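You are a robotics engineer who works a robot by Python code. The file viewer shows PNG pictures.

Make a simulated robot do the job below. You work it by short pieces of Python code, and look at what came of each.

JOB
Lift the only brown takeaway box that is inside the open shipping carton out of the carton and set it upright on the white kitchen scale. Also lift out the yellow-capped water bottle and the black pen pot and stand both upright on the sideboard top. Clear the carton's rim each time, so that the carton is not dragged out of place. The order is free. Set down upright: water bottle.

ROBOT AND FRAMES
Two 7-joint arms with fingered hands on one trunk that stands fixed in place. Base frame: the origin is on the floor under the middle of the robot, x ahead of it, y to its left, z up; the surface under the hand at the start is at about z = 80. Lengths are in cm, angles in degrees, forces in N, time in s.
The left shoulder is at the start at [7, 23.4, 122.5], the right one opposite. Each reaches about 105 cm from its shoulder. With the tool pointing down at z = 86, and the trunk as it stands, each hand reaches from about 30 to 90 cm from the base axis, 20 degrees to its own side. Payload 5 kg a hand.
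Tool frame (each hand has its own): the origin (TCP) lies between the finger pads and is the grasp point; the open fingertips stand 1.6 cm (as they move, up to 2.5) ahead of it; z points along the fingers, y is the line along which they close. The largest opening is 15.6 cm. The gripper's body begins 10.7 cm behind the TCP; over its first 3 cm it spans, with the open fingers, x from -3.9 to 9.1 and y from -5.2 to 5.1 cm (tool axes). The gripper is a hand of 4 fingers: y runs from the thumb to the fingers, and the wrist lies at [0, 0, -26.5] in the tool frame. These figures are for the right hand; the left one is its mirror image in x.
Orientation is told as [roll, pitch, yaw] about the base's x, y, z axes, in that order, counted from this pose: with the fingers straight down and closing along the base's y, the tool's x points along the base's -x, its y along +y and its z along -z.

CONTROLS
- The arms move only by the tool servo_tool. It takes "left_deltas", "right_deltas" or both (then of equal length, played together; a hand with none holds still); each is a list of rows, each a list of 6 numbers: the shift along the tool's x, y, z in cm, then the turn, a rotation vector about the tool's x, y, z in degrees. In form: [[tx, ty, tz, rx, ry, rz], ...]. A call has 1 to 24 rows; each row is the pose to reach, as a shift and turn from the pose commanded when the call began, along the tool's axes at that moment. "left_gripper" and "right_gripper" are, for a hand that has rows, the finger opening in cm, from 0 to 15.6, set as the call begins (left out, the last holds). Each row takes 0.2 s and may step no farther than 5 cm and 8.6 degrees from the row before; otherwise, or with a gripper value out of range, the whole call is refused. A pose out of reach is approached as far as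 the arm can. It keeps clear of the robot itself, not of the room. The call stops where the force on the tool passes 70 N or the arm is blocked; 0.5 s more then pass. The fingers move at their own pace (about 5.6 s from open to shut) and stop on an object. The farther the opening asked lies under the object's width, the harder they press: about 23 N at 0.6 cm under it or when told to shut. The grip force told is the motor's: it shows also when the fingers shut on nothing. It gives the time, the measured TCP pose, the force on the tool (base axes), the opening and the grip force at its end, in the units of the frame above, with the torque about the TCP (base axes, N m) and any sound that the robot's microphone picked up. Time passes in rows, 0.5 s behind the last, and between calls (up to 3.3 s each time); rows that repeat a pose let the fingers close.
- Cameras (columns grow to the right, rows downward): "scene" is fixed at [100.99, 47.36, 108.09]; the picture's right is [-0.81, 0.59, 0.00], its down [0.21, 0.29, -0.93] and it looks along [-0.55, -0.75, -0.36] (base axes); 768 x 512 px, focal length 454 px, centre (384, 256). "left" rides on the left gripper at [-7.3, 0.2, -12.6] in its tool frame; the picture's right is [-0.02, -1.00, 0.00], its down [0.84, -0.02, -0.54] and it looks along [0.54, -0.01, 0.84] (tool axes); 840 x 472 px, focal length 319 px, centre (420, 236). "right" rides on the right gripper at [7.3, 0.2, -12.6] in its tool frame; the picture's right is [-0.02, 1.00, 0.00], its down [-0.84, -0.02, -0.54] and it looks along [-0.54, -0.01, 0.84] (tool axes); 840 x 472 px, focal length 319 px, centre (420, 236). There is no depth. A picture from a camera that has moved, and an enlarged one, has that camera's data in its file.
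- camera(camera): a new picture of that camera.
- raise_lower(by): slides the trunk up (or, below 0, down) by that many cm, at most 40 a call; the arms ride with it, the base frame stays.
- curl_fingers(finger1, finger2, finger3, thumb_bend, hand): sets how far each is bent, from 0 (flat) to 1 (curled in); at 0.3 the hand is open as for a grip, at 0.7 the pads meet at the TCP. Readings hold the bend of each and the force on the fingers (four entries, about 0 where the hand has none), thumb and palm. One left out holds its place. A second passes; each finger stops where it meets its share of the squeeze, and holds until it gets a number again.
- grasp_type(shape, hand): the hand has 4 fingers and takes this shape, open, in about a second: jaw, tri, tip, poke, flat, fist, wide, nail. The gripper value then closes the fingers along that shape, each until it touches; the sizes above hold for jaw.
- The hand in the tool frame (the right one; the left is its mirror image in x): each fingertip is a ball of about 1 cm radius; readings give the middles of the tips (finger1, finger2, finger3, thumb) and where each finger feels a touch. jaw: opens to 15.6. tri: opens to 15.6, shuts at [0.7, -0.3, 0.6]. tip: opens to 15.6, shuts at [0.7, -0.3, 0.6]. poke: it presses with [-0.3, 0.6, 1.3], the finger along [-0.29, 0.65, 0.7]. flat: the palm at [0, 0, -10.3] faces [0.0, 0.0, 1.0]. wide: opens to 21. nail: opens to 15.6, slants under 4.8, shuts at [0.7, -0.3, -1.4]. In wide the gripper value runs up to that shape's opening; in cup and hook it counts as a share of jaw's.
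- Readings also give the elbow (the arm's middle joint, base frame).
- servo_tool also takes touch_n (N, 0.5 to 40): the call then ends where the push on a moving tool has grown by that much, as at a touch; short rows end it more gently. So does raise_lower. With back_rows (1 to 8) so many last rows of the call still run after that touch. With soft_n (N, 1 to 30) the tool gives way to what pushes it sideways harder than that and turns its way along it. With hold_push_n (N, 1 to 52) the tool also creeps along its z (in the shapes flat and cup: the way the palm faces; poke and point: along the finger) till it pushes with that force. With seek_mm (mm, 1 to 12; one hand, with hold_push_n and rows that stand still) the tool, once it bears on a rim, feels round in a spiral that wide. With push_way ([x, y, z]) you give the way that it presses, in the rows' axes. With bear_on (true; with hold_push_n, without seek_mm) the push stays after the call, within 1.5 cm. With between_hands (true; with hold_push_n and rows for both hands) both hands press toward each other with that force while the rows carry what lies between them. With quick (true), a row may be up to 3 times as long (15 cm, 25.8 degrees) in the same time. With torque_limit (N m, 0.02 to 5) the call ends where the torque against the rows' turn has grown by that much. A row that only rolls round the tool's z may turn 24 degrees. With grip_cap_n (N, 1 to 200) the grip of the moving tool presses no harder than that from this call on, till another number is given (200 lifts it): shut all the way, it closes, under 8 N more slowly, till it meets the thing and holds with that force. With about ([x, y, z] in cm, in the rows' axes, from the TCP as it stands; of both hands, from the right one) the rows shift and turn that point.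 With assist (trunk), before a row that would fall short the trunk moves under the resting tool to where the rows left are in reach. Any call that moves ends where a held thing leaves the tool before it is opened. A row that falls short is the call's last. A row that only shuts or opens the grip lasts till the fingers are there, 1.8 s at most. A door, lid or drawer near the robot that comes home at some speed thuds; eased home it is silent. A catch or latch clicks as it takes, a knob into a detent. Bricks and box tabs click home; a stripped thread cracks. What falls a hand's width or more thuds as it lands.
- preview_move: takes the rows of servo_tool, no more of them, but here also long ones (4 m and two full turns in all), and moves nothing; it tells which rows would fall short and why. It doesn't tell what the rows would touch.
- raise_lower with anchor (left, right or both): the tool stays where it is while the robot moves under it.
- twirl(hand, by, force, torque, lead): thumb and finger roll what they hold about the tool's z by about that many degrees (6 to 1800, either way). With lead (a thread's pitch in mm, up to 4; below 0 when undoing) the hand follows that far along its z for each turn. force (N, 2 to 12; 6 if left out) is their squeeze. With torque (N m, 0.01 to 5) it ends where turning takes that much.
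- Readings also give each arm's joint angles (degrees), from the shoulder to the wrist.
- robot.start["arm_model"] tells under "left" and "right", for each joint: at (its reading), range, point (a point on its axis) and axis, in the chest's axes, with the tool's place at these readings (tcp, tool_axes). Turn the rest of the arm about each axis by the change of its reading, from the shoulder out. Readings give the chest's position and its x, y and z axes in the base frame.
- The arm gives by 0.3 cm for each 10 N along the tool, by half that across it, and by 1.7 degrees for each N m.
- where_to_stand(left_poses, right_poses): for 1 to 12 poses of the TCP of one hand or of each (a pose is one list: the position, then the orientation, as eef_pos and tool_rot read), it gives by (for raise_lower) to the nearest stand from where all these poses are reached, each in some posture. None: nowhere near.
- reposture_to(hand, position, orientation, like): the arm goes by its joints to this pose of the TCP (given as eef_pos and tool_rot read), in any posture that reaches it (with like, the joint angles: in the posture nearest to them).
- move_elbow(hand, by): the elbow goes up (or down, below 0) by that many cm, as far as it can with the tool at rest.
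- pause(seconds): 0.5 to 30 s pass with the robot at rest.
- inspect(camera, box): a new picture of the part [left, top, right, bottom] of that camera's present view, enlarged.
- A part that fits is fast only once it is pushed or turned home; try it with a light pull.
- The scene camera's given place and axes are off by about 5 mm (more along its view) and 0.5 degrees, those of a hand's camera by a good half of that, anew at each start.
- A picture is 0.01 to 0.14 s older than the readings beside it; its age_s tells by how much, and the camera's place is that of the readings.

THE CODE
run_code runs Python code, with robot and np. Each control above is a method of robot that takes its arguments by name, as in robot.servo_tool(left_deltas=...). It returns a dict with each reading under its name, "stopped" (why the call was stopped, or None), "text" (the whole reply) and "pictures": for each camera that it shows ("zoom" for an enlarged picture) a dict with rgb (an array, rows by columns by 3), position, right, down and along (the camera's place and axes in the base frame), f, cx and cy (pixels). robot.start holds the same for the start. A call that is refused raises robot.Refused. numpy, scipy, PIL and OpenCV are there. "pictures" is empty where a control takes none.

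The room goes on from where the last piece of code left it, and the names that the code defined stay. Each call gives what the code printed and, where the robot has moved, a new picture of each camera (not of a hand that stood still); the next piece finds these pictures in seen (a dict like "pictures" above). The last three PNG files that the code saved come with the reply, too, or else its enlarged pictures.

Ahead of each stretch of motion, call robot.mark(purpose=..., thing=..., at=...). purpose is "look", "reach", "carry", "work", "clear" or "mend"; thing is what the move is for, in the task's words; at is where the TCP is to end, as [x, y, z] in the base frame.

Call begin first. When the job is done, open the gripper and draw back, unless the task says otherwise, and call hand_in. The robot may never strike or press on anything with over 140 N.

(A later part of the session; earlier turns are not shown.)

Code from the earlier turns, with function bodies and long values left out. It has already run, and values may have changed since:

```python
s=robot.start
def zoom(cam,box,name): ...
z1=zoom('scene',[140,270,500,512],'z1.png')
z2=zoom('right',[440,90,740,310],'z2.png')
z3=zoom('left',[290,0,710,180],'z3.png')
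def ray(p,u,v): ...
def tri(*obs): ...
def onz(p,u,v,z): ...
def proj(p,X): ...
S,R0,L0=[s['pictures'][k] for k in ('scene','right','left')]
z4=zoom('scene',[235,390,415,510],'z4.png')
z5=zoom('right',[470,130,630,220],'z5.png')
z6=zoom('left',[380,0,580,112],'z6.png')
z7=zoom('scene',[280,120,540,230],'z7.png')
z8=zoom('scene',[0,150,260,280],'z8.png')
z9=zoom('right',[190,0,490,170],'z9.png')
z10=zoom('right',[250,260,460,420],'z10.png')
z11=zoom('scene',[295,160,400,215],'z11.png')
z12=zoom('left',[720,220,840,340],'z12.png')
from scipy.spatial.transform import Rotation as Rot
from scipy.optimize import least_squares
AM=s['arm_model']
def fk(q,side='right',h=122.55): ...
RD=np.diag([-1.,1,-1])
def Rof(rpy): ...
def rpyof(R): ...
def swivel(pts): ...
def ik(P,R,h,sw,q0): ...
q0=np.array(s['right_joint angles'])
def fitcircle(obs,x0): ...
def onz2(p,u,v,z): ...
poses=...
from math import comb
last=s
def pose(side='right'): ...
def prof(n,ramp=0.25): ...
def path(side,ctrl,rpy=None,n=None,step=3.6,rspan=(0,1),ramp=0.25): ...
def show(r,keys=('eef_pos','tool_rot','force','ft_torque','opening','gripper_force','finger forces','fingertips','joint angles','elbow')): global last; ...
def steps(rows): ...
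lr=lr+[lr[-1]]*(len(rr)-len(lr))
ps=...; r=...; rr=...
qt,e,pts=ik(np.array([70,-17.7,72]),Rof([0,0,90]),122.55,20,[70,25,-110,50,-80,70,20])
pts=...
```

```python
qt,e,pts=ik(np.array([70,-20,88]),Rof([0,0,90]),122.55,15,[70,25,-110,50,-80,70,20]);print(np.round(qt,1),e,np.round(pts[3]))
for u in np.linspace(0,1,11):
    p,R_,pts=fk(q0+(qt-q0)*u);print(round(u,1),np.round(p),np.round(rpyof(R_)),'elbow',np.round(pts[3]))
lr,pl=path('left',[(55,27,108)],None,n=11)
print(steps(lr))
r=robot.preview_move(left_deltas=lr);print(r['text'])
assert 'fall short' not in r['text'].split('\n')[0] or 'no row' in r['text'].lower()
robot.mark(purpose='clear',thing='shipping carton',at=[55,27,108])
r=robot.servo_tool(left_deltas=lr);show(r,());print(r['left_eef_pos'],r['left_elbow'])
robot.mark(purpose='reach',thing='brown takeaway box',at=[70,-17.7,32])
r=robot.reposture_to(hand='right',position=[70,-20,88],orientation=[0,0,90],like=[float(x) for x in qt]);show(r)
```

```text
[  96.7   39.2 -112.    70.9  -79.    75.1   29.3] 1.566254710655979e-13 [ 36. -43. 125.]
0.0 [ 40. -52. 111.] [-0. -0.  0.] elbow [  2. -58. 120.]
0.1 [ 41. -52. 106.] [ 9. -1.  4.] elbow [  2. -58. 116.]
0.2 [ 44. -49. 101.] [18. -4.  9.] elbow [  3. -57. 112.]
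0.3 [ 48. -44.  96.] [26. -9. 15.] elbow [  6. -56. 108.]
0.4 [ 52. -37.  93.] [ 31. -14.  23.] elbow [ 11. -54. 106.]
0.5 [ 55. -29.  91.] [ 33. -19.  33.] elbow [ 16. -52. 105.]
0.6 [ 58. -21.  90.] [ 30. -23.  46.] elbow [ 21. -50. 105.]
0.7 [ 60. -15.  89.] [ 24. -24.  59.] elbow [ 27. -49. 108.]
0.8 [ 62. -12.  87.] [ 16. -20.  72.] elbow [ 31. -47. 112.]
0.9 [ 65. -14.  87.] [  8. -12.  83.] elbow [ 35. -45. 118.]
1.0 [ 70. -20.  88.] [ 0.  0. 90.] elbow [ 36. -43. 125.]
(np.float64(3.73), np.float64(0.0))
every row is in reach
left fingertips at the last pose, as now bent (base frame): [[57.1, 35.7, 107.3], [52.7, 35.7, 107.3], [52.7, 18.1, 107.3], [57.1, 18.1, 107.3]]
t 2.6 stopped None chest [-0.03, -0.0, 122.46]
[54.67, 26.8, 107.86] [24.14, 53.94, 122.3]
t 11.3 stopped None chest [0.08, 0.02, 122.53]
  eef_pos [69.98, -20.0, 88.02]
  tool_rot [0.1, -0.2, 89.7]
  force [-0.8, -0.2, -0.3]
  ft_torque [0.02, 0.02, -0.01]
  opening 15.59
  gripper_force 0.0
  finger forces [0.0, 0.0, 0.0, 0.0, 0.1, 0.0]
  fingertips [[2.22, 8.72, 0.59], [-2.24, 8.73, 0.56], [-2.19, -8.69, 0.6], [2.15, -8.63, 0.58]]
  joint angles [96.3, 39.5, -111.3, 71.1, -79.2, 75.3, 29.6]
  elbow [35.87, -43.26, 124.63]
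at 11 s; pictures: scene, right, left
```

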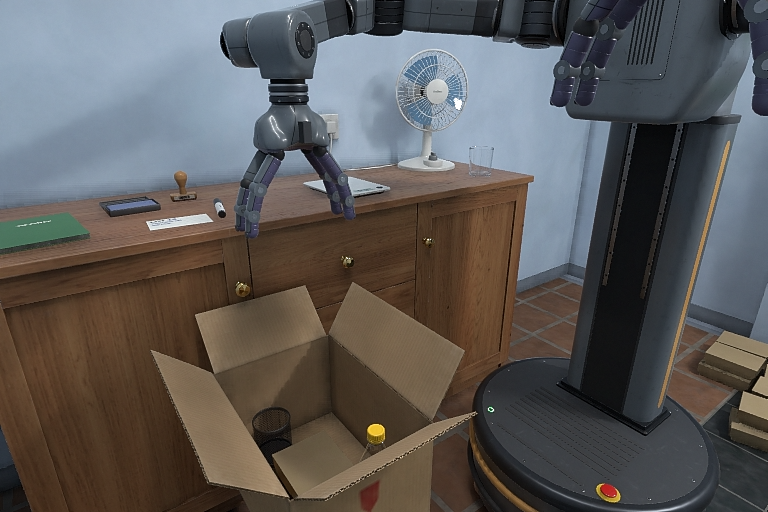

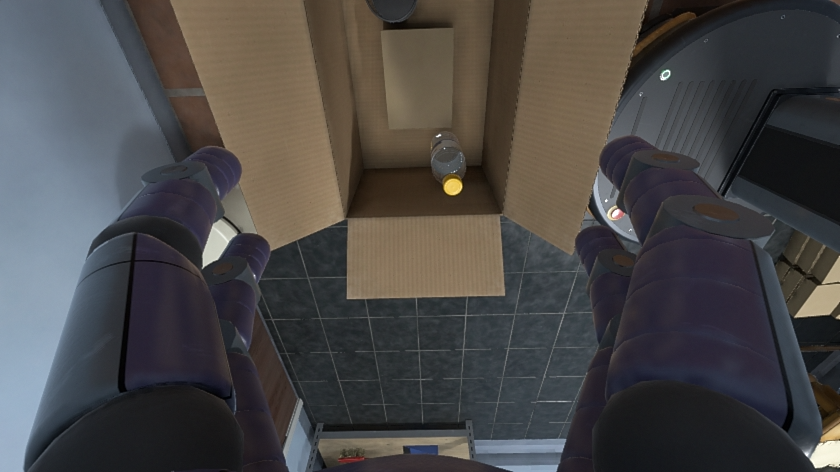

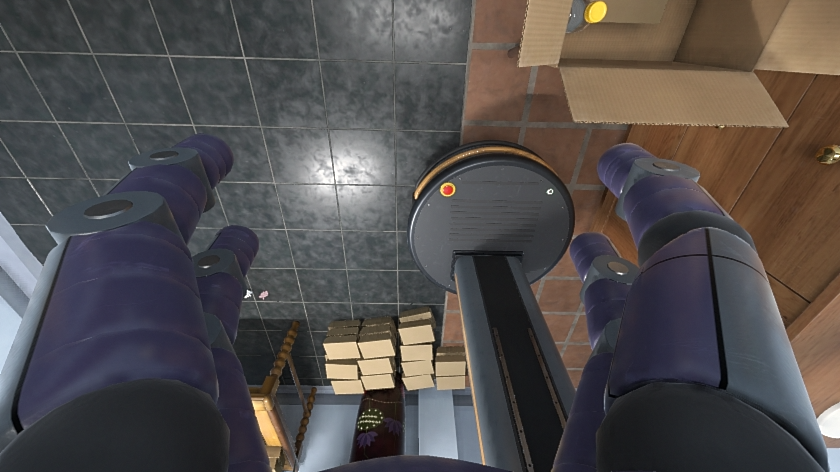

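```python
R1=seen['right'];L1=seen['left']
a1=zoom('scene',[150,0,450,245],'a1.png')
a2=zoom('right',[330,0,530,140],'a2.png')
a3=zoom('right',[340,110,520,225],'a3.png')
p,R_,pts=fk(last['right_joint angles'],h=last['chest position'][2]);print(p,pts)
print(proj(a1,pts[5]),proj(a1,[78.7,-17.8,87.4]),proj(a1,[61.3,-17.8,87.4]),proj(a1,R1['position']))
```

```text
{'position': array([100.99,  47.36, 108.09]), 'right': array([-0.8073,  0.5901,  0.    ]), 'down': array([ 0.2112,  0.2889, -0.9338]), 'along': array([-0.551 , -0.7539, -0.3579]), 'f': 948.7, 'cx': 559.5, 'cy': 535.0, 'age_s': 0.058, 'rgb': (512, 768, 3)}
{'position': array([ 69.81, -27.32, 100.43]), 'right': array([-0.9996,  0.0293,  0.0017]), 'down': array([0.0254, 0.8354, 0.5491]), 'along': array([ 0.0147,  0.5489, -0.8357]), 'f': 1075.5, 'cx': 386.3, 'cy': 795.7, 'age_s': 0.043, 'rgb': (472, 840, 3)}
{'position': array([ 69.81, -27.32, 100.43]), 'right': array([-0.9996,  0.0293,  0.0017]), 'down': array([0.0254, 0.8354, 0.5491]), 'along': array([ 0.0147,  0.5489, -0.8357]), 'f': 1309.3, 'cx': 379.0, 'cy': 517.1, 'age_s': 0.043, 'rgb': (472, 840, 3)}
[ 69.90353055 -19.92151846  88.02974664] [[  6.88       -15.62       122.54      ]
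 [  6.88057117 -23.27999941 122.54295354]
 [ 14.96536727 -29.98363744 123.4384473 ]
 [ 35.9016702  -43.26467717 124.54921433]
 [ 49.02137202 -39.59726135 121.7163385 ]
 [ 69.9394151  -20.05143551 114.48940513]
 [ 69.92973604 -20.02377645 108.9894832 ]]
[346.86127449  72.37421157] [277.46901563 476.92818481] [481.94231276 439.55999899] [324.30002321 273.53434592]
at 11 s; pictures: a1.png, a2.png, a3.png
```

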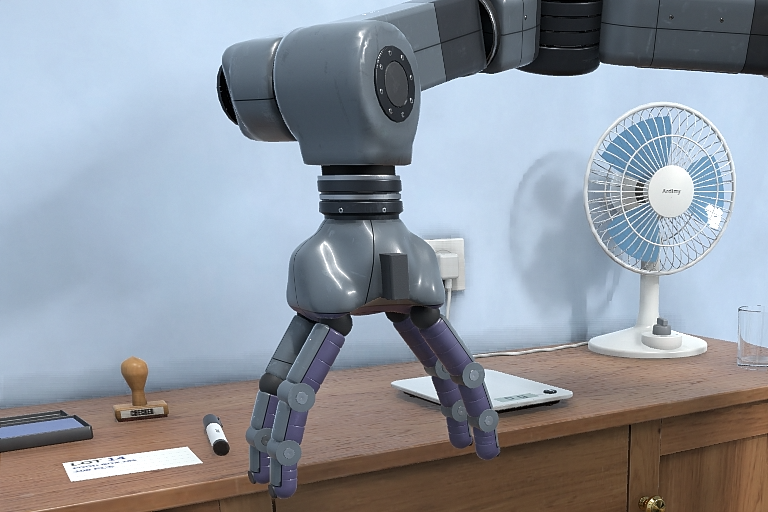

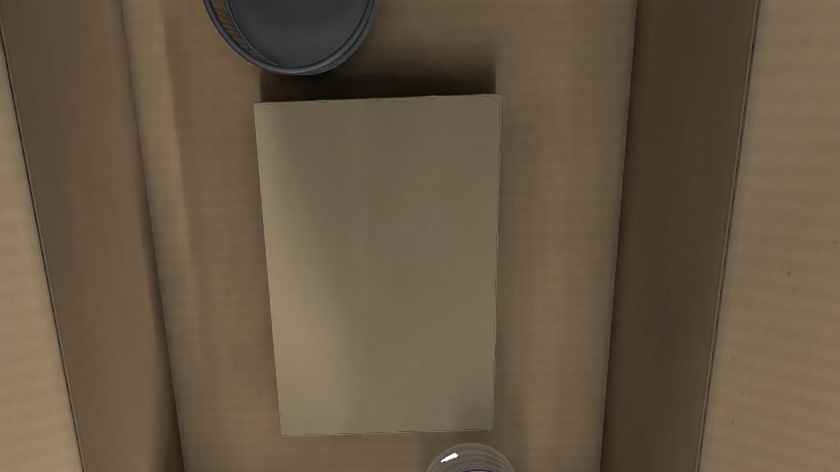

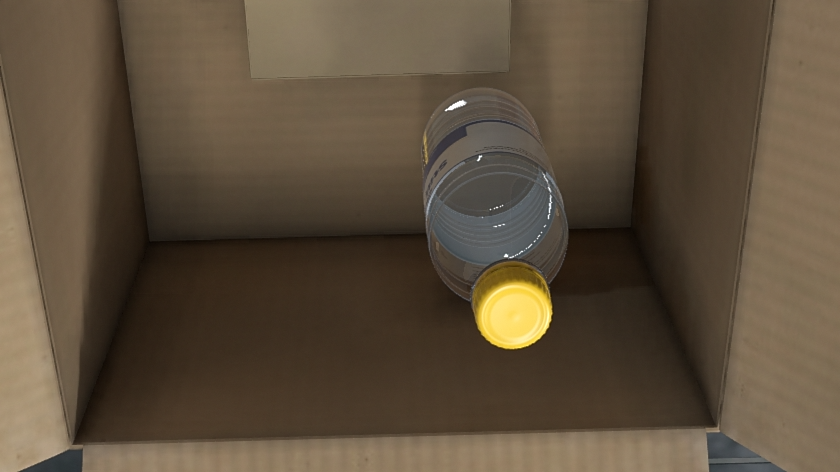

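```python
print('box -x-y',tri((z4,381,172),(z5,229,134),(z6,527,225),(a2,501,95)),tri((z5,229,134),(a2,501,95)))
print('box +x-y',tri((z4,159,277),(z5,203,343),(a2,254,103)),tri((z5,203,343),(a2,254,103)))
print('box -x+y',tri((z5,536,127),(z6,225,217),(a2,493,430)))
print('box +x+y',tri((z5,487,337),(a2,281,436)))
for uv in [(254,103),(501,95),(493,430),(281,436)]: print(onz(a2,*uv,34.7))
print('cap',tri((z4,602,170),(z6,120,208),(a3,514,314)))
print('floor',tri((z6,47,350),(a3,632,227)),tri((z5,595,398),(a3,149,241)))
print('rim',tri((z1,622,322),(z3,186,198),(a3,715,428)),tri((z1,323,487),(a3,77,443)))
```

```text
box -x-y (array([ 63.87, -26.42,  34.62]), [0.17, 0.47, 0.56, 0.48]) (array([ 63.63, -26.55,  34.92]), [0.41, 0.41])
box +x-y (array([ 76.21, -26.44,  34.88]), [0.05, 0.52, 0.56]) (array([ 76.14, -26.49,  35.17]), [0.53, 0.53])
box -x+y (array([63.94, -9.47, 33.79]), [0.4, 0.39, 0.43])
box +x+y (array([76.35, -9.65, 34.37]), [0.43, 0.43])
[ 76.51 -26.92  34.7 ]
[ 63.84 -26.89  34.7 ]
[ 63.82 -10.1   34.7 ]
[ 76.52 -10.13  34.7 ]
cap (array([65.06, -4.4 , 51.28]), [0.24, 0.51, 0.39])
floor (array([56.  ,  1.19, 26.73]), [0.36, 0.36]) (array([83.57,  0.84, 28.66]), [0.46, 0.46])
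rim (array([56.48,  0.67, 52.12]), [0.22, 0.45, 0.35]) (array([83.33,  0.38, 51.96]), [0.12, 0.12])
at 11 s; pictures: none, as the robot has not moved
```

```python
r=robot.raise_lower(by=-27);show(r)
```

```text
t 14.8 stopped None chest [0.09, -0.07, 95.42]
  eef_pos [70.2, -19.92, 61.09]
  tool_rot [-0.2, 0.0, 90.1]
  force [0.7, 0.0, 0.7]
  ft_torque [0.02, 0.01, -0.02]
  opening 15.59
  gripper_force 0.1
  finger forces [0.0, 0.1, 0.0, 0.0, 0.1, 0.0]
  fingertips [[2.22, 8.72, 0.59], [-2.24, 8.73, 0.56], [-2.19, -8.69, 0.6], [2.15, -8.63, 0.58]]
  joint angles [96.6, 39.5, -111.5, 71.3, -79.3, 75.2, 29.4]
  elbow [36.09, -43.45, 97.75]
at 15 s; pictures: scene, right, left
```

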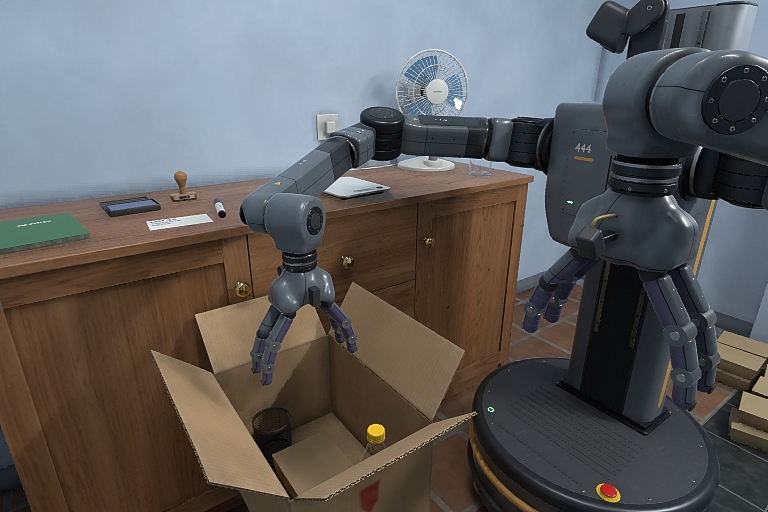

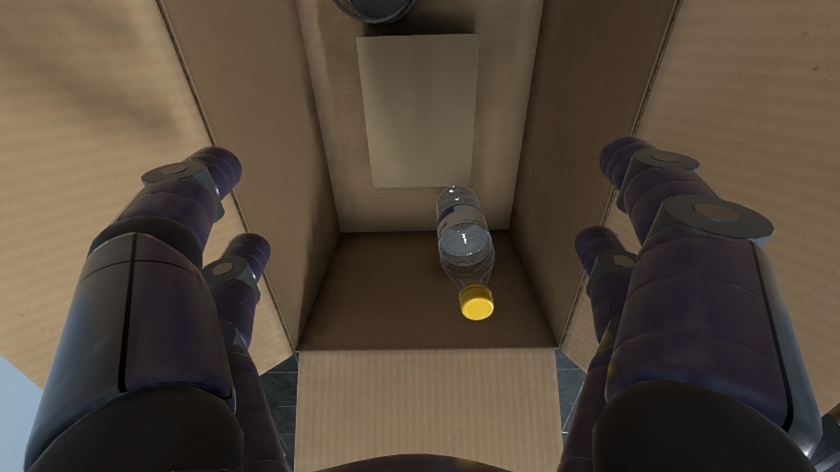

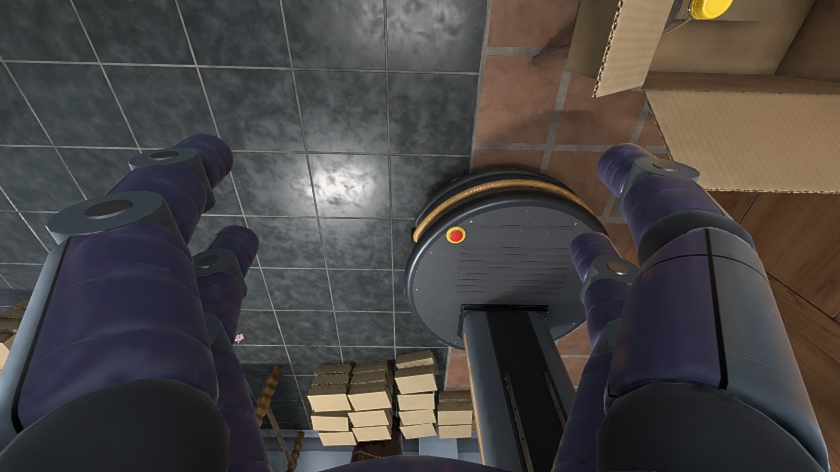

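```python
R2=seen['right'];L2=seen['left']
b1=zoom('right',[300,0,540,240],'b1.png')
b2=zoom('right',[400,175,540,330],'b2.png')
def clear(P,o,h,sw,q=None):
    q,e,pts=ik(np.array(P,float),Rof(o),h,sw,q if q is not None else last['right_joint angles'])
    seg=np.vstack([np.linspace(pts[1],pts[3],30),np.linspace(pts[3],pts[4],12),np.linspace(pts[4],pts[5],30)])
    dflap=np.hypot(seg[:,0]-49,seg[:,2]-64).min()
    dside=np.hypot(np.maximum(0,seg[:,1]+46.5),np.maximum(0,seg[:,2]-80)).min()
    print(P,'sw',round(swivel(pts)),'q',np.round(q),'err',round(e,2),'elbow',np.round(pts[3]),'flap',round(dflap,1),'sideboard',round(dside,1))
for sw in (-15,0,15,30):
    for z in (50,40,31.8): clear([70.1,-18,z],[0,0,90],95.45,sw)
```

```text
{'position': array([ 69.86, -27.33,  73.71]), 'right': array([-0.9997,  0.0235, -0.0042]), 'down': array([0.0174, 0.8374, 0.5462]), 'along': array([ 0.0164,  0.546 , -0.8376]), 'f': 627.4, 'cx': 420.0, 'cy': 464.1, 'age_s': 0.046, 'rgb': (472, 840, 3)}
{'position': array([ 69.86, -27.33,  73.71]), 'right': array([-0.9997,  0.0235, -0.0042]), 'down': array([0.0174, 0.8374, 0.5462]), 'along': array([ 0.0164,  0.546 , -0.8376]), 'f': 971.4, 'cx': 267.7, 'cy': 185.8, 'age_s': 0.046, 'rgb': (472, 840, 3)}
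[70.1, -18, 50] sw -15 q [  62.   34.  -69.   65. -112.   84.   27.] err 0.0 elbow [ 35. -41.  82.] flap 15.2 sideboard 6.3
[70.1, -18, 40] sw -15 q [  57.   29.  -70.   54. -115.   75.   23.] err 0.0 elbow [ 34. -38.  79.] flap 8.8 sideboard 9.0
[70.1, -18, 31.8] sw -15 q [  53.   21.  -70.   39. -117.   67.   17.] err 0.0 elbow [ 35. -33.  76.] flap 3.9 sideboard 13.4
[70.1, -18, 50] sw 0 q [ 74.  36. -90.  64. -98.  76.  29.] err 0.0 elbow [ 36. -41.  87.] flap 18.5 sideboard 8.8
[70.1, -18, 40] sw 0 q [  66.   30.  -90.   53. -100.   68.   25.] err 0.0 elbow [ 36. -38.  83.] flap 11.7 sideboard 9.0
[70.1, -18, 31.8] sw 0 q [ 60.  22. -90.  39. -99.  62.  19.] err 0.0 elbow [ 36. -33.  79.] flap 6.4 sideboard 13.1
[70.1, -18, 50] sw 15 q [  86.   34. -111.   64.  -82.   68.   29.] err 0.0 elbow [ 38. -40.  92.] flap 21.1 sideboard 12.1
[70.1, -18, 40] sw 15 q [  76.   28. -111.   53.  -83.   61.   26.] err 0.0 elbow [ 38. -37.  87.] flap 14.2 sideboard 11.0
[70.1, -18, 31.8] sw 15 q [  68.   21. -111.   39.  -80.   56.   19.] err 0.0 elbow [ 38. -33.  82.] flap 8.7 sideboard 13.8
[70.1, -18, 50] sw 30 q [  96.   29. -131.   65.  -66.   59.   27.] err 0.0 elbow [ 39. -38.  97.] flap 22.8 sideboard 15.8
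[70.1, -18, 40] sw 30 q [  85.   24. -130.   54.  -66.   54.   24.] err 0.0 elbow [ 40. -35.  90.] flap 16.1 sideboard 13.5
[70.1, -18, 31.8] sw 30 q [  75.   18. -132.   40.  -61.   50.   17.] err 0.0 elbow [ 39. -32.  84.] flap 10.6 sideboard 15.3
at 15 s; pictures: b1.png, b2.png
```

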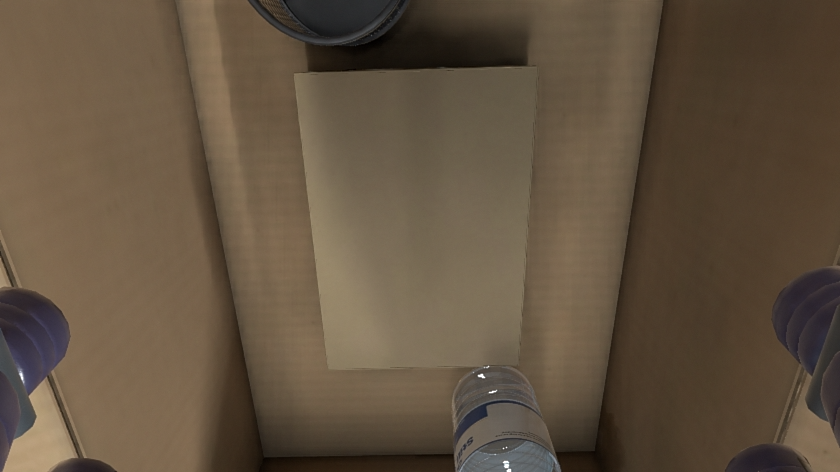

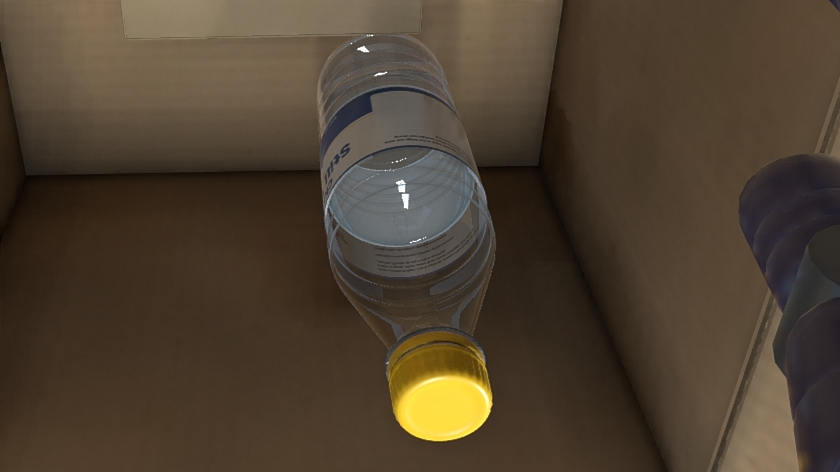

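```python
for ua,ub in [((254,103),(294,73)),((501,95),(537,66)),((493,430),(519,364)),((281,436),(328,369))]:
    print(tri((a2,*ua),(b1,*ub)),onz(b1,*ub,34.5),onz(a2,*ua,34.5))
print('with z5',tri((z5,229,134),(b1,537,66)),tri((z5,203,343),(b1,294,73)),tri((z5,536,127),(b1,519,364)),tri((z5,487,337),(b1,328,369)))
print('floor',tri((a3,149,241),(b2,25,176)),tri((a3,632,227),(b2,540,166)))
for z in (28,28.5,29,29.5): print(z,onz(b2,25,176,z),onz(b2,540,166,z))
print('rim',onz(R2,298,350,52.1),onz(R2,556,347,52.1))
print('cap',tri((a3,514,314),(b2,442,402)),tri((z4,602,170),(z6,120,208),(a3,514,314),(b2,442,402)))
rr,ps=path('right',[(70.1,-18,50),(70.1,-18,32)],[0,0,90],n=12)
print(steps(rr));print(robot.preview_move(right_deltas=rr)['text'])
```

```text
(array([ 76.2 , -26.84,  37.6 ]), [0.1, 0.1]) [ 76.73 -26.69  34.5 ] [ 76.53 -26.92  34.5 ]
(array([ 63.8 , -26.79,  34.17]), [0.1, 0.1]) [ 63.87 -26.7   34.5 ] [ 63.82 -26.89  34.5 ]
(array([ 64.  , -10.5 ,  36.26]), [0.03, 0.03]) [63.75 -9.7  34.5 ] [ 63.81 -10.05  34.5 ]
(array([ 76.29, -10.7 ,  36.91]), [0.01, 0.01]) [76.7  -9.61 34.5 ] [ 76.54 -10.08  34.5 ]
with z5 (array([ 63.7 , -26.4 ,  34.54]), [0.35, 0.35]) (array([ 76.34, -26.32,  34.8 ]), [0.5, 0.5]) (array([63.67, -9.37, 34.09]), [0.13, 0.13]) (array([77.02, -8.59, 32.62]), [0.16, 0.16])
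floor (array([83.19, -0.71, 31.55]), [0.01, 0.01]) (array([56.55, -0.53, 31.12]), [0.08, 0.08])
28 [84.3   1.53 28.  ] [55.65  1.47 28.  ]
28.5 [84.14  1.22 28.5 ] [55.81  1.16 28.5 ]
29 [83.98  0.9  29.  ] [55.96  0.84 29.  ]
29.5 [83.83  0.58 29.5 ] [56.12  0.53 29.5 ]
rim [83.52  0.87 52.1 ] [56.42  0.87 52.1 ]
cap (array([65.02, -5.15, 52.11]), [0.05, 0.05]) (array([65.03, -4.4 , 51.33]), [0.19, 0.53, 0.39, 0.13])
(np.float64(2.96), np.float64(0.02))
every row is in reach
right fingertips at the last pose, as now bent (base frame): [[61.1, -20.3, 31.3], [61.1, -15.9, 31.3], [78.5, -15.9, 31.3], [78.5, -20.3, 31.3]]
at 15 s; pictures: scene
```

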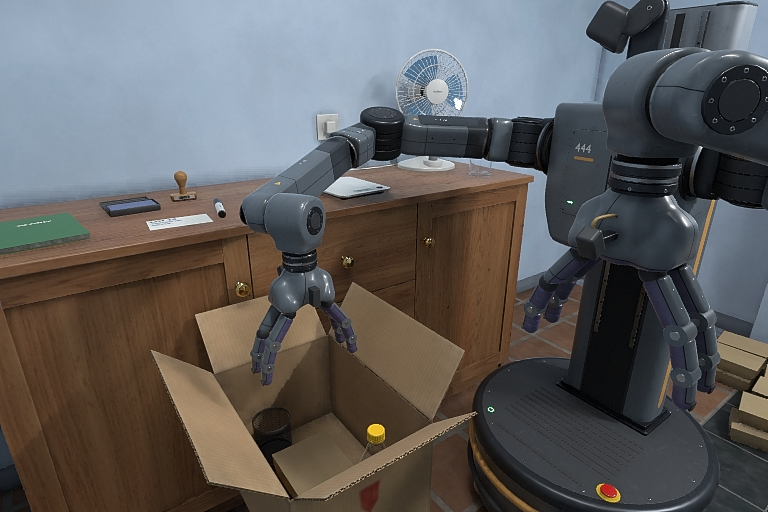

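```python
cmd={'right':(np.array([70,-20,61.]),Rof([0,0,90]))}
def pose(side='right'): return cmd[side]
def go(ctrl,rpy=None,n=None,step=3.6,rspan=(0,1),ramp=0.25,dry=False,hold=0,**kw):
    rows,ps=path('right',ctrl,rpy,n,step,rspan,ramp)
    rows=rows+[rows[-1]]*hold
    pv=robot.preview_move(right_deltas=rows)['text']
    if dry:
        print(np.round(ps,1),steps(rows),pv);return
    assert pv.startswith('every row'),pv
    r=robot.servo_tool(right_deltas=rows,**kw);show(r)
    if r['stopped'] is None: cmd['right']=(ps[-1],cmd['right'][1] if rpy is None else Rof(rpy))
    else: cmd['right']=(np.array(r['right_eef_pos'],float),Rof(r['right_tool_rot']) if rpy is not None else cmd['right'][1])
    print('  swivel',round(swivel(fk(r['right_joint angles'])[2])))
    return r
def trunk(by,**kw):
    r=robot.raise_lower(by=by,**kw);show(r)
    if r['stopped'] is None: cmd['right']=(cmd['right'][0]+[0,0,by],cmd['right'][1])
    else: cmd['right']=(np.array(r['right_eef_pos'],float),cmd['right'][1])
    return r
r=go([(70.15,-18,52),(70.15,-18,40)],n=9)
```

```text
t 16.9 stopped None chest [0.1, -0.08, 95.43]
  eef_pos [70.23, -18.04, 39.95]
  tool_rot [-0.1, -0.1, 90.1]
  force [0.1, 0.7, 0.7]
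  ft_torque [0.01, -0.02, 0.0]
  opening 15.59
  gripper_force 0.1
  finger forces [0.0, 0.0, 0.0, 0.1, 0.0, 0.0]
  fingertips [[2.22, 8.72, 0.59], [-2.24, 8.73, 0.56], [-2.19, -8.69, 0.6], [2.15, -8.63, 0.58]]
  joint angles [76.9, 27.8, -112.4, 52.9, -81.7, 60.2, 25.2]
  elbow [38.06, -37.19, 86.65]
  swivel 16
at 17 s; pictures: scene, right
```

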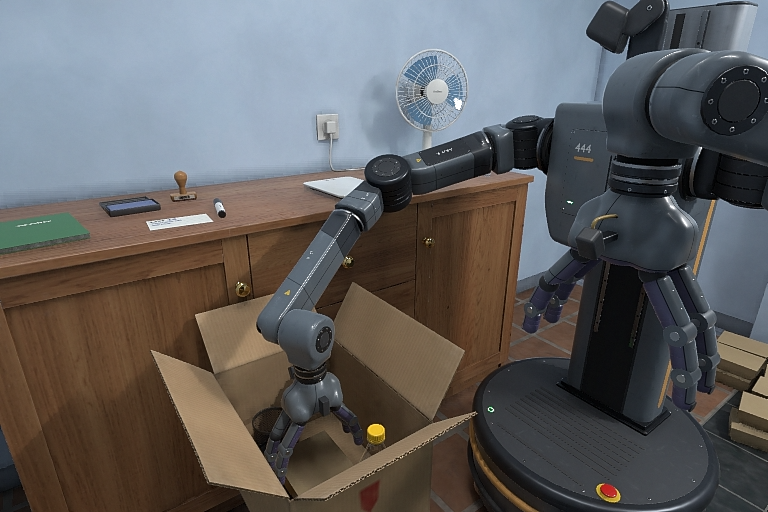

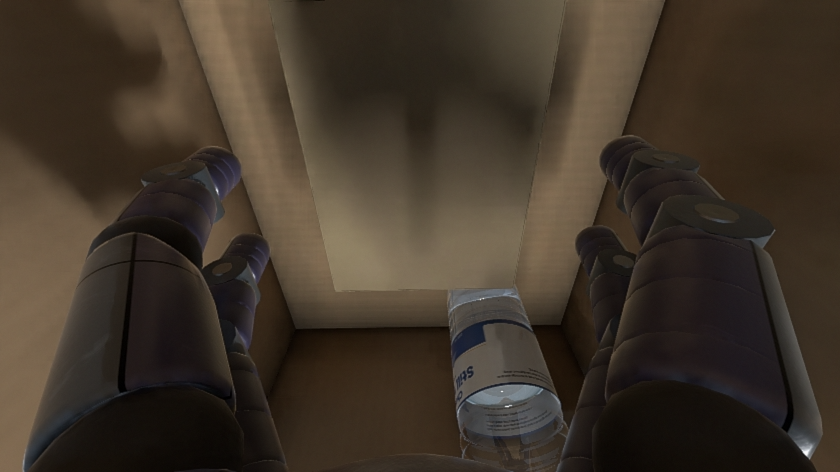

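```python
R3=seen['right']
c1=zoom('right',[270,230,600,472],'c1.png')
print('box',tri((R3,335,291),(b1,328,369)),tri((R3,514,288),(b1,519,364)))
print('floor',tri((R3,296,329),(b2,25,176)),tri((R3,561,324),(b2,540,166)))
for z in (34.5,35,35.5): print(z,onz(R3,335,291,z),onz(R3,514,288,z),onz(R3,270,0,z),onz(R3,566,0,z))
```

```text
{'position': array([ 70.16, -25.41,  52.36]), 'right': array([-9.997e-01,  2.340e-02,  5.000e-04]), 'down': array([0.0199, 0.8368, 0.5471]), 'along': array([ 0.0124,  0.5471, -0.837 ]), 'f': 622.2, 'cx': 390.7, 'cy': 11.7, 'age_s': 0.03, 'rgb': (472, 840, 3)}
box (array([ 76.43, -10.24,  35.9 ]), [0.02, 0.02]) (array([ 64.04, -10.38,  36.06]), [0.05, 0.05])
floor (array([83.58,  0.23, 30.11]), [0.07, 0.07]) (array([56.33,  0.21, 30.05]), [0.05, 0.05])
34.5 [76.95 -8.94 34.5 ] [63.5  -8.92 34.5 ] [ 76.89 -26.6   34.5 ] [ 63.54 -26.29  34.5 ]
35 [76.76 -9.4  35.  ] [63.68 -9.38 35.  ] [ 76.7  -26.57  35.  ] [ 63.73 -26.27  35.  ]
35.5 [76.57 -9.86 35.5 ] [63.87 -9.84 35.5 ] [ 76.51 -26.54  35.5 ] [ 63.91 -26.24  35.5 ]
at 17 s; pictures: c1.png
```

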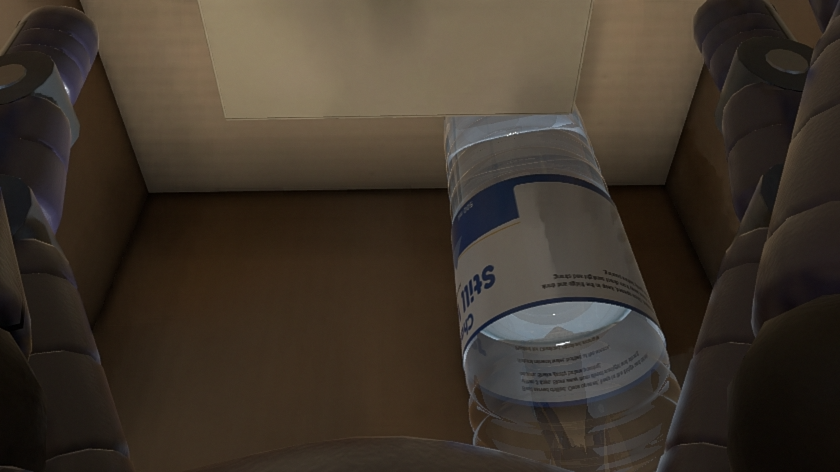

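```python
robot.mark(purpose='reach',thing='brown takeaway box',at=[70.2,-18.2,33.2])
r=go([(70.2,-18.2,33.2)],n=5)
r=robot.servo_tool(right_deltas=[[0]*6],right_gripper=10.5,grip_cap_n=12);show(r);print(r['text'])
```

```text
t 18.3 stopped None chest [0.1, -0.07, 95.43]
  eef_pos [70.27, -18.23, 33.15]
  tool_rot [-0.1, 0.0, 90.1]
  force [-0.1, 0.2, 0.0]
  ft_torque [0.01, 0.03, 0.03]
  opening 15.59
  gripper_force 0.1
  finger forces [0.0, 0.0, 0.0, 0.0, 0.0, 0.0]
  fingertips [[2.22, 8.72, 0.59], [-2.24, 8.73, 0.56], [-2.19, -8.69, 0.6], [2.15, -8.63, 0.58]]
  joint angles [69.5, 22.3, -111.5, 41.7, -80.6, 56.4, 20.1]
  elbow [38.22, -33.97, 82.52]
  swivel 15
t 19.7 stopped None chest [0.1, -0.07, 95.43]
  eef_pos [70.28, -18.25, 33.18]
  tool_rot [-0.2, 0.0, 90.1]
  force [-0.5, -0.7, -0.1]
  ft_torque [-0.02, 0.01, -0.01]
  opening 11.54
  gripper_force 11.8
  finger forces [11.2, 11.1, 11.6, 0.0, 10.3, 0.0]
  fingertips [[2.19, 6.43, 0.74], [-2.27, 6.48, 0.69], [-2.19, -6.62, 0.52], [2.27, -6.81, 0.75]]
  joint angles [69.6, 22.4, -111.6, 41.9, -80.7, 56.3, 20.2]
  elbow [38.22, -33.97, 82.52]
clock: 19.7
left_eef_pos: [54.88, 26.87, 80.96]
left_tool_rot: [0.0, 0.0, 0.1]
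left_force: [1.0, 0.4, 0.1]
left_mean force: [-0.04, -0.21, -0.01]
left_ft_torque: [0.04, 0.05, -0.02]
left_opening: 15.58
left_gripper_force: 0.0
left_shape: jaw
left_bend: [0.3, 0.3, 0.3, 0.3]
left_finger forces: [0.1, 0.1, 0.0, 0.0, 0.0, 0.0]
left_fingertips: [[-2.12, 8.76, 0.63], [2.19, 8.74, 0.6], [2.25, -8.73, 0.59], [-2.2, -8.78, 0.58]]
left_joint angles: [87.4, 65.4, -71.7, 102.2, -87.6, 105.9, -53.0]
left_elbow: [24.52, 53.93, 95.89]
right_eef_pos: [70.28, -18.25, 33.18]
right_tool_rot: [-0.2, 0.0, 90.1]
right_force: [-0.5, -0.7, -0.1]
right_mean force: [0.06, 0.07, -0.12]
right_ft_torque: [-0.02, 0.01, -0.01]
right_opening: 11.54
right_gripper_force: 11.8
right_shape: jaw
right_bend: [0.42, 0.42, 0.41, 0.4]
right_finger forces: [11.2, 11.1, 11.6, 0.0, 10.3, 0.0]
right_fingertips: [[2.19, 6.43, 0.74], [-2.27, 6.48, 0.69], [-2.19, -6.62, 0.52], [2.27, -6.81, 0.75]]
right_touch: [[2.11, 5.74, 0.62], [-2.2, 5.77, 0.61], [-2.19, -6.05, 0.61], [2.21, -6.24, -2.36]]
right_joint angles: [69.6, 22.4, -111.6, 41.9, -80.7, 56.3, 20.2]
right_elbow: [38.22, -33.97, 82.52]
right joints allow a turn about the tool's z of: [150.0, -190.0]
trunk travel left (down, up): [-34.1, 59.9]
chest position: [0.1, -0.07, 95.43]
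chest axes: [[1.0, 0.0, -0.0002], [0.0, 1.0, -0.0001], [0.0002, 0.0001, 1.0]]
at 20 s; pictures: scene, right
```

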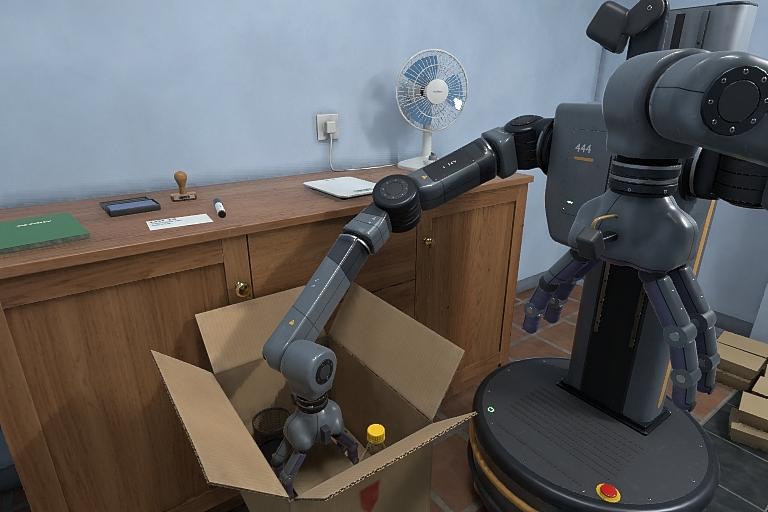

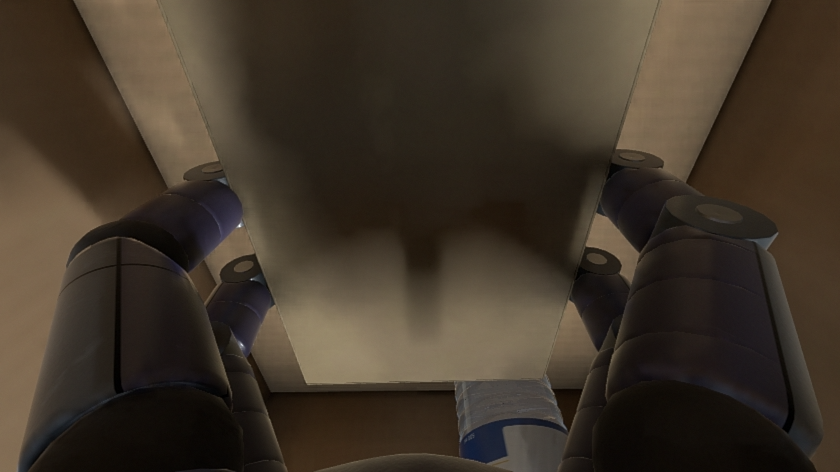

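```python
R4=seen['right']
robot.mark(purpose='carry',thing='brown takeaway box',at=[35,-64,84.5])
r=go([(70.2,-17.7,40),(70.1,-17.9,63)],n=12,ramp=0.35)
if r['stopped'] is None and r['right_opening']>11:
    r=trunk(27)
```

```text
t 22.5 stopped None chest [0.1, -0.08, 95.47]
  eef_pos [70.14, -17.95, 62.91]
  tool_rot [-0.3, -0.1, 90.1]
  force [-1.3, -0.1, -0.6]
  ft_torque [0.02, -0.01, 0.02]
  opening 11.42
  gripper_force 11.7
  finger forces [11.6, 11.4, 11.6, 0.0, 11.0, 0.1]
  fingertips [[2.19, 6.46, 0.71], [-2.27, 6.48, 0.69], [-2.19, -6.62, 0.52], [2.27, -6.81, 0.75]]
  joint angles [97.7, 37.7, -110.6, 71.4, -78.9, 76.8, 31.2]
  elbow [36.79, -42.45, 98.29]
  swivel 14
t 26.9 stopped None chest [0.01, 0.06, 122.32]
  eef_pos [70.28, -17.99, 89.88]
  tool_rot [-0.2, 0.0, 90.1]
  force [0.3, 0.8, 0.0]
  ft_torque [0.01, 0.02, 0.03]
  opening 11.43
  gripper_force 12.3
  finger forces [11.6, 11.5, 11.7, 0.0, 11.1, 0.1]
  fingertips [[2.19, 6.46, 0.71], [-2.27, 6.48, 0.69], [-2.19, -6.62, 0.52], [2.27, -6.81, 0.75]]
  joint angles [98.1, 37.6, -111.2, 71.2, -78.4, 76.7, 31.1]
  elbow [36.66, -42.42, 125.35]
at 27 s; pictures: scene, right, left
```

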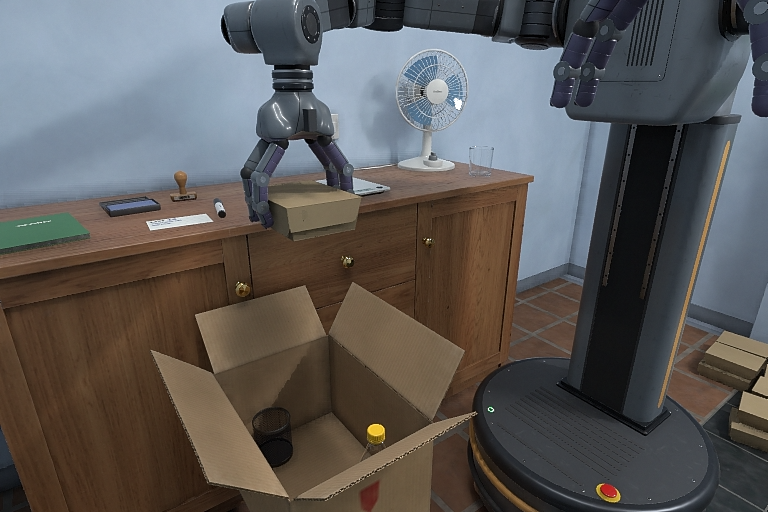

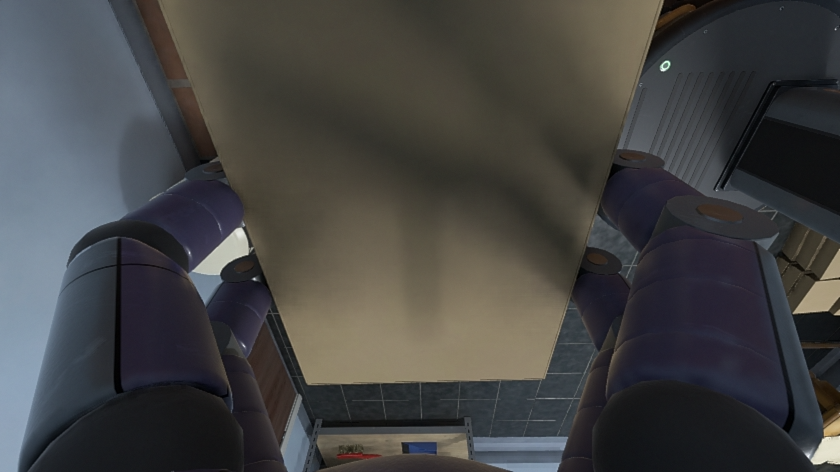

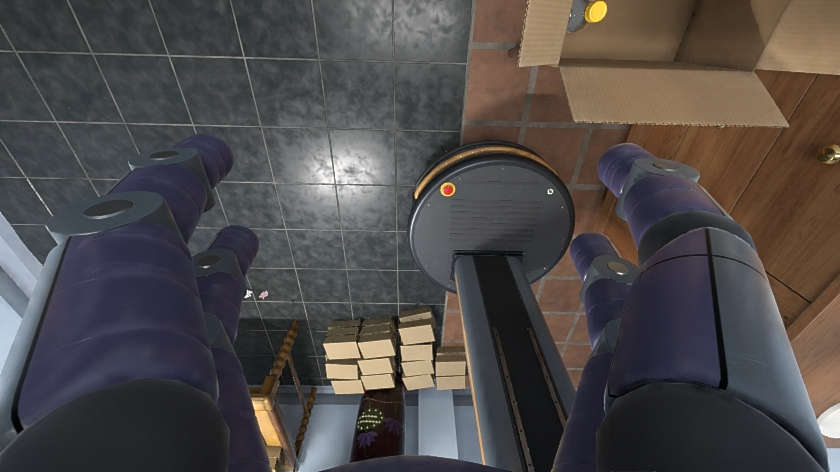

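```python
d1=zoom('scene',[230,150,410,270],'d1.png')
d2=zoom('scene',[230,390,410,510],'d2.png')
OBS={
'b1':[('s',z4,381,172),('r',z5,229,134),('l',z6,527,225),('r',a2,501,95),('r',b1,537,66)],
'b2':[('s',z4,159,277),('r',z5,203,343),('r',a2,254,103),('r',b1,294,73)],
'b3':[('r',z5,536,127),('l',z6,225,217),('r',a2,493,430),('r',b1,519,364),('r',R3,514,288)],
'b4':[('r',z5,487,337),('r',a2,281,436),('r',b1,328,369),('r',R3,335,291)],
'f1':[('s',z4,414,95),('l',z6,652,365)],
'f2':[('l',z6,47,350),('r',a3,632,227),('r',b2,540,166),('r',c1,665,184)],
'f3':[('r',z5,595,398),('r',a3,149,241),('r',b2,25,176),('r',c1,148,193)],
'r1':[('s',z1,402,138),('r',z2,206,130),('l',z3,562,207)],
'r2':[('s',z1,160,220),('r',z2,188,338)],
'r3':[('s',z1,622,322),('l',z3,186,198),('r',a3,715,428)],
'r4':[('s',z1,323,487),('r',a3,77,443)],
'cap':[('s',z4,602,170),('l',z6,120,208),('r',a3,514,314),('r',b2,442,402)],
't1':[('s',z1,454,26),('r',z2,243,89),('l',z3,588,320),('l',L1,788,126)],
't2':[('s',z1,690,172),('r',z2,683,80),('l',z3,178,311),('l',L1,573,122),('l',L2,701,189)],
't3':[('s',z1,714,301),('l',z3,57,210),('r',z2,732,154),('r',R1,505,295)],
'c1':[('s',z8,432,275),('r',z10,493,236)],'c2':[('s',z8,443,301),('r',z10,601,238)],'c3':[('s',z8,630,275),('r',z10,608,108)],'c4':[('s',z8,608,252),('r',z10,489,104)],
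'd1':[('s',z11,417,281),('r',z9,575,211)],'d2':[('s',z11,449,292),('r',z9,631,208)],'d3':[('s',z11,582,270),('r',z9,621,36)],'d4':[('s',z11,547,260),('r',z9,559,40)],
'spot':[('s',z11,283,260),('r',z9,437,265),('l',z12,575,172)],
}
def corr(p,c):
    M=np.array([p['right'],p['down'],p['along']]).T
    M2=M@Rot.from_rotvec(np.radians(c[3:6])).as_matrix()
    q=dict(p);q['position']=p['position']+M@c[:3];q['right'],q['down'],q['along']=M2.T
    return q
names=list(OBS)
X0=np.array([tri(*[o[1:] for o in OBS[n]])[0] for n in names])
def ba(x):
    C={'s':x[0:6],'r':x[6:12],'l':x[12:18]};X=x[18:].reshape(-1,3);res=[]
    for n,P in zip(names,X):
        for c,p,u,v in OBS[n]:
            res+=list((proj(corr(p,C[c]),P)-[u,v])/p['f']/(0.0012 if c=='s' else 0.003))
    return np.r_[res,x[0:6]/[.5,.5,.8,.5,.5,.5],x[6:18]/.3]
sol=least_squares(ba,np.r_[np.zeros(18),X0.ravel()])
CC={'s':sol.x[0:6],'r':sol.x[6:12],'l':sol.x[12:18]}
print({k:np.round(v,2) for k,v in CC.items()},np.sqrt(np.mean(sol.fun**2)))
XP=dict(zip(names,sol.x[18:].reshape(-1,3)))
for n in names: print(n,np.round(XP[n],2))
sc=lambda p:corr(p,CC['s']);rc=lambda p:corr(p,CC['r'])
zs=np.mean([XP[k][2] for k in ('d1','d2','d3','d4','spot')]);zt=np.mean([XP[k][2] for k in ('c1','c2','c3','c4')]);print(zs,zt)
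for n,uv in dict(a=(45,224),b=(345,324),c=(715,260),d=(395,174),btn=(618,258)).items(): print(n,onz(sc(z11),*uv,zs))
for uv in [(72,0),(185,330),(230,364),(630,341),(662,300),(651,0)]: print(uv,onz(rc(z9),*uv,zs))
for n,uv in dict(fan=(432,228),glass=(590,255),corner=(750,260)).items(): print(n,onz(sc(z7),*uv,zt))
```

```text
{'position': array([100.99,  47.36, 108.09]), 'right': array([-0.8073,  0.5901,  0.    ]), 'down': array([ 0.2112,  0.2889, -0.9338]), 'along': array([-0.551 , -0.7539, -0.3579]), 'f': 1936.9, 'cx': 657.1, 'cy': 452.3, 'age_s': 0.095, 'rgb': (512, 768, 3)}
{'position': array([100.99,  47.36, 108.09]), 'right': array([-0.8073,  0.5901,  0.    ]), 'down': array([ 0.2112,  0.2889, -0.9338]), 'along': array([-0.551 , -0.7539, -0.3579]), 'f': 1936.9, 'cx': 657.1, 'cy': -571.7, 'age_s': 0.095, 'rgb': (512, 768, 3)}
{'s': array([-0.08, -0.89, -0.03,  0.17, -0.13, -0.04]), 'r': array([ 0.26,  0.23, -0.18, -0.32, -0.2 ,  0.19]), 'l': array([-0.41,  0.29,  0.87,  0.04,  0.71,  0.35])} 0.734440275405119
b1 [ 63.89 -26.42  36.32]
b2 [ 76.25 -26.45  36.35]
b3 [ 63.85 -10.01  36.27]
b4 [76.32 -9.92 36.11]
f1 [ 56.31 -36.83  30.56]
f2 [56.38  0.29 30.71]
f3 [83.47  0.38 30.57]
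r1 [ 56.4  -36.69  53.18]
r2 [ 83.01 -36.56  53.46]
r3 [56.43  0.28 53.46]
r4 [83.2   0.18 53.18]
cap [64.89 -4.81 52.5 ]
t1 [ 49.1  -36.41  64.96]
t2 [49.36  0.16 65.37]
t3 [56.91 10.23 62.57]
c1 [ 86.67 -61.71  80.52]
c2 [ 87.27 -54.16  80.49]
c3 [ 74.65 -53.26  80.44]
c4 [ 74.12 -60.75  80.46]
d1 [ 37.41 -54.85  82.07]
d2 [ 37.4  -52.49  82.08]
d3 [ 31.4  -52.68  82.08]
d4 [ 31.43 -55.07  82.04]
spot [ 39.39 -61.05  81.91]
82.03434101515943 80.47802794676498
a [ 43.75 -72.19  82.03]
b [ 42.95 -50.67  82.03]
c [ 26.34 -51.35  82.03]
d [ 27.1  -72.85  82.03]
btn [ 29.09 -53.78  82.03]
(72, 0) [ 29.66 -73.56  82.03]
(185, 330) [ 41.83 -73.03  82.03]
(230, 364) [ 43.4  -71.41  82.03]
(630, 341) [ 42.87 -52.71  82.03]
(662, 300) [ 41.12 -51.21  82.03]
(651, 0) [ 30.28 -51.46  82.03]
fan [-11.45 -80.76  80.48]
glass [-13.99 -56.55  80.48]
corner [-26.13 -44.05  80.48]
at 27 s; pictures: d1.png, d2.png
```

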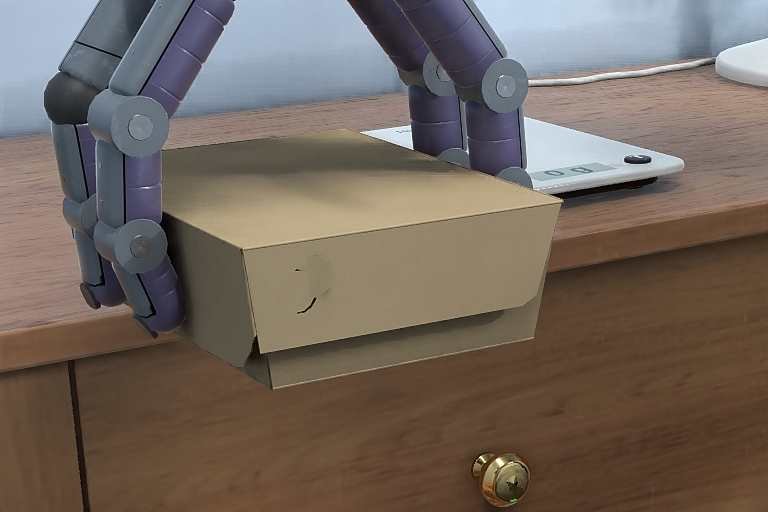

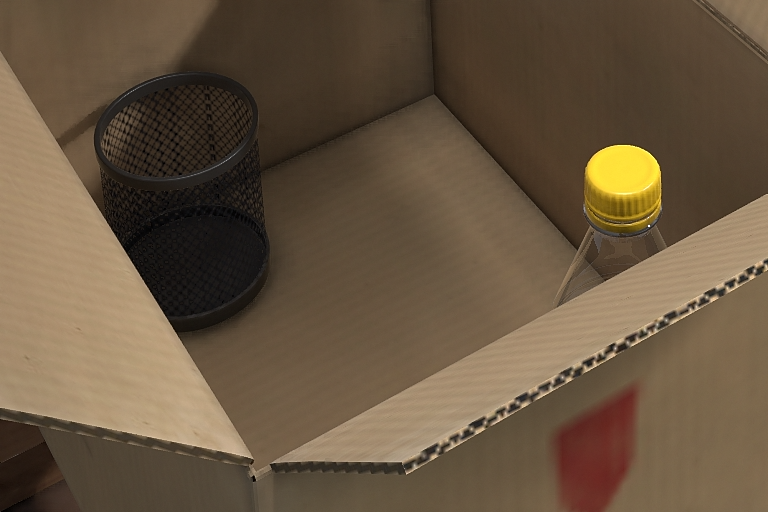

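```python
for sw in (-15,0,15,30):
    q,e,pts=ik(np.array([35.2,-63.4,84.6]),Rof([0,0,92]),122.4,sw,[90,80,-100,90,-80,80,0]);print(sw,np.round(q),round(e,2),np.round(pts[3]))
o,d=ray(sc(S),432,90);print('fan head',np.round(o+d*(-78-o[1])/d[1]),'top',np.round((lambda o,d:o+d*(-78-o[1])/d[1])(*ray(sc(S),432,48))))
go([(58,-45,95),(35.2,-63.4,97),(35.2,-63.4,86.3)],[0,0,92],dry=True)
```

```text
-15 [ 126.  124. -123.  101. -109.   92.  -20.] 0.0 [ -6. -54. 111.]
0 [ 104.  118. -112.  100.  -98.   81.  -17.] 0.0 [ -6. -56. 118.]
15 [ 74. 114. -94. 100. -87.  70. -17.] 0.0 [ -4. -57. 125.]
30 [ 42. 116. -75. 101. -74.  59. -19.] 0.0 [ -1. -56. 132.]
fan head [-11. -78. 107.] top [-10. -78. 120.]
[[ 69.9 -18.4  90.1]
 [ 69.2 -19.8  90.3]
 [ 68.2 -21.9  90.7]
 [ 66.8 -24.6  91.2]
 [ 65.1 -27.6  91.7]
 [ 63.3 -30.7  92.2]
 [ 61.4 -33.7  92.7]
 [ 59.4 -36.6  93.1]
 [ 57.4 -39.5  93.4]
 [ 55.2 -42.3  93.7]
 [ 53.  -45.1  93.9]
 [ 50.7 -47.9  94. ]
 [ 48.4 -50.5  94. ]
 [ 45.9 -53.2  93.9]
 [ 43.5 -55.7  93.6]
 [ 41.  -58.2  92.9]
 [ 38.6 -60.5  91.9]
 [ 36.6 -62.2  90.3]
 [ 35.5 -63.1  88.3]
 [ 35.2 -63.4  86.8]
 [ 35.2 -63.4  86.3]] (np.float64(3.57), np.float64(0.12)) every row is in reach
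right fingertips at the last pose, as now bent (base frame): [[28.8, -65.8, 85.6], [28.7, -61.4, 85.6], [41.9, -61.0, 85.7], [42.1, -65.4, 85.6]]
at 27 s; pictures: scene
```

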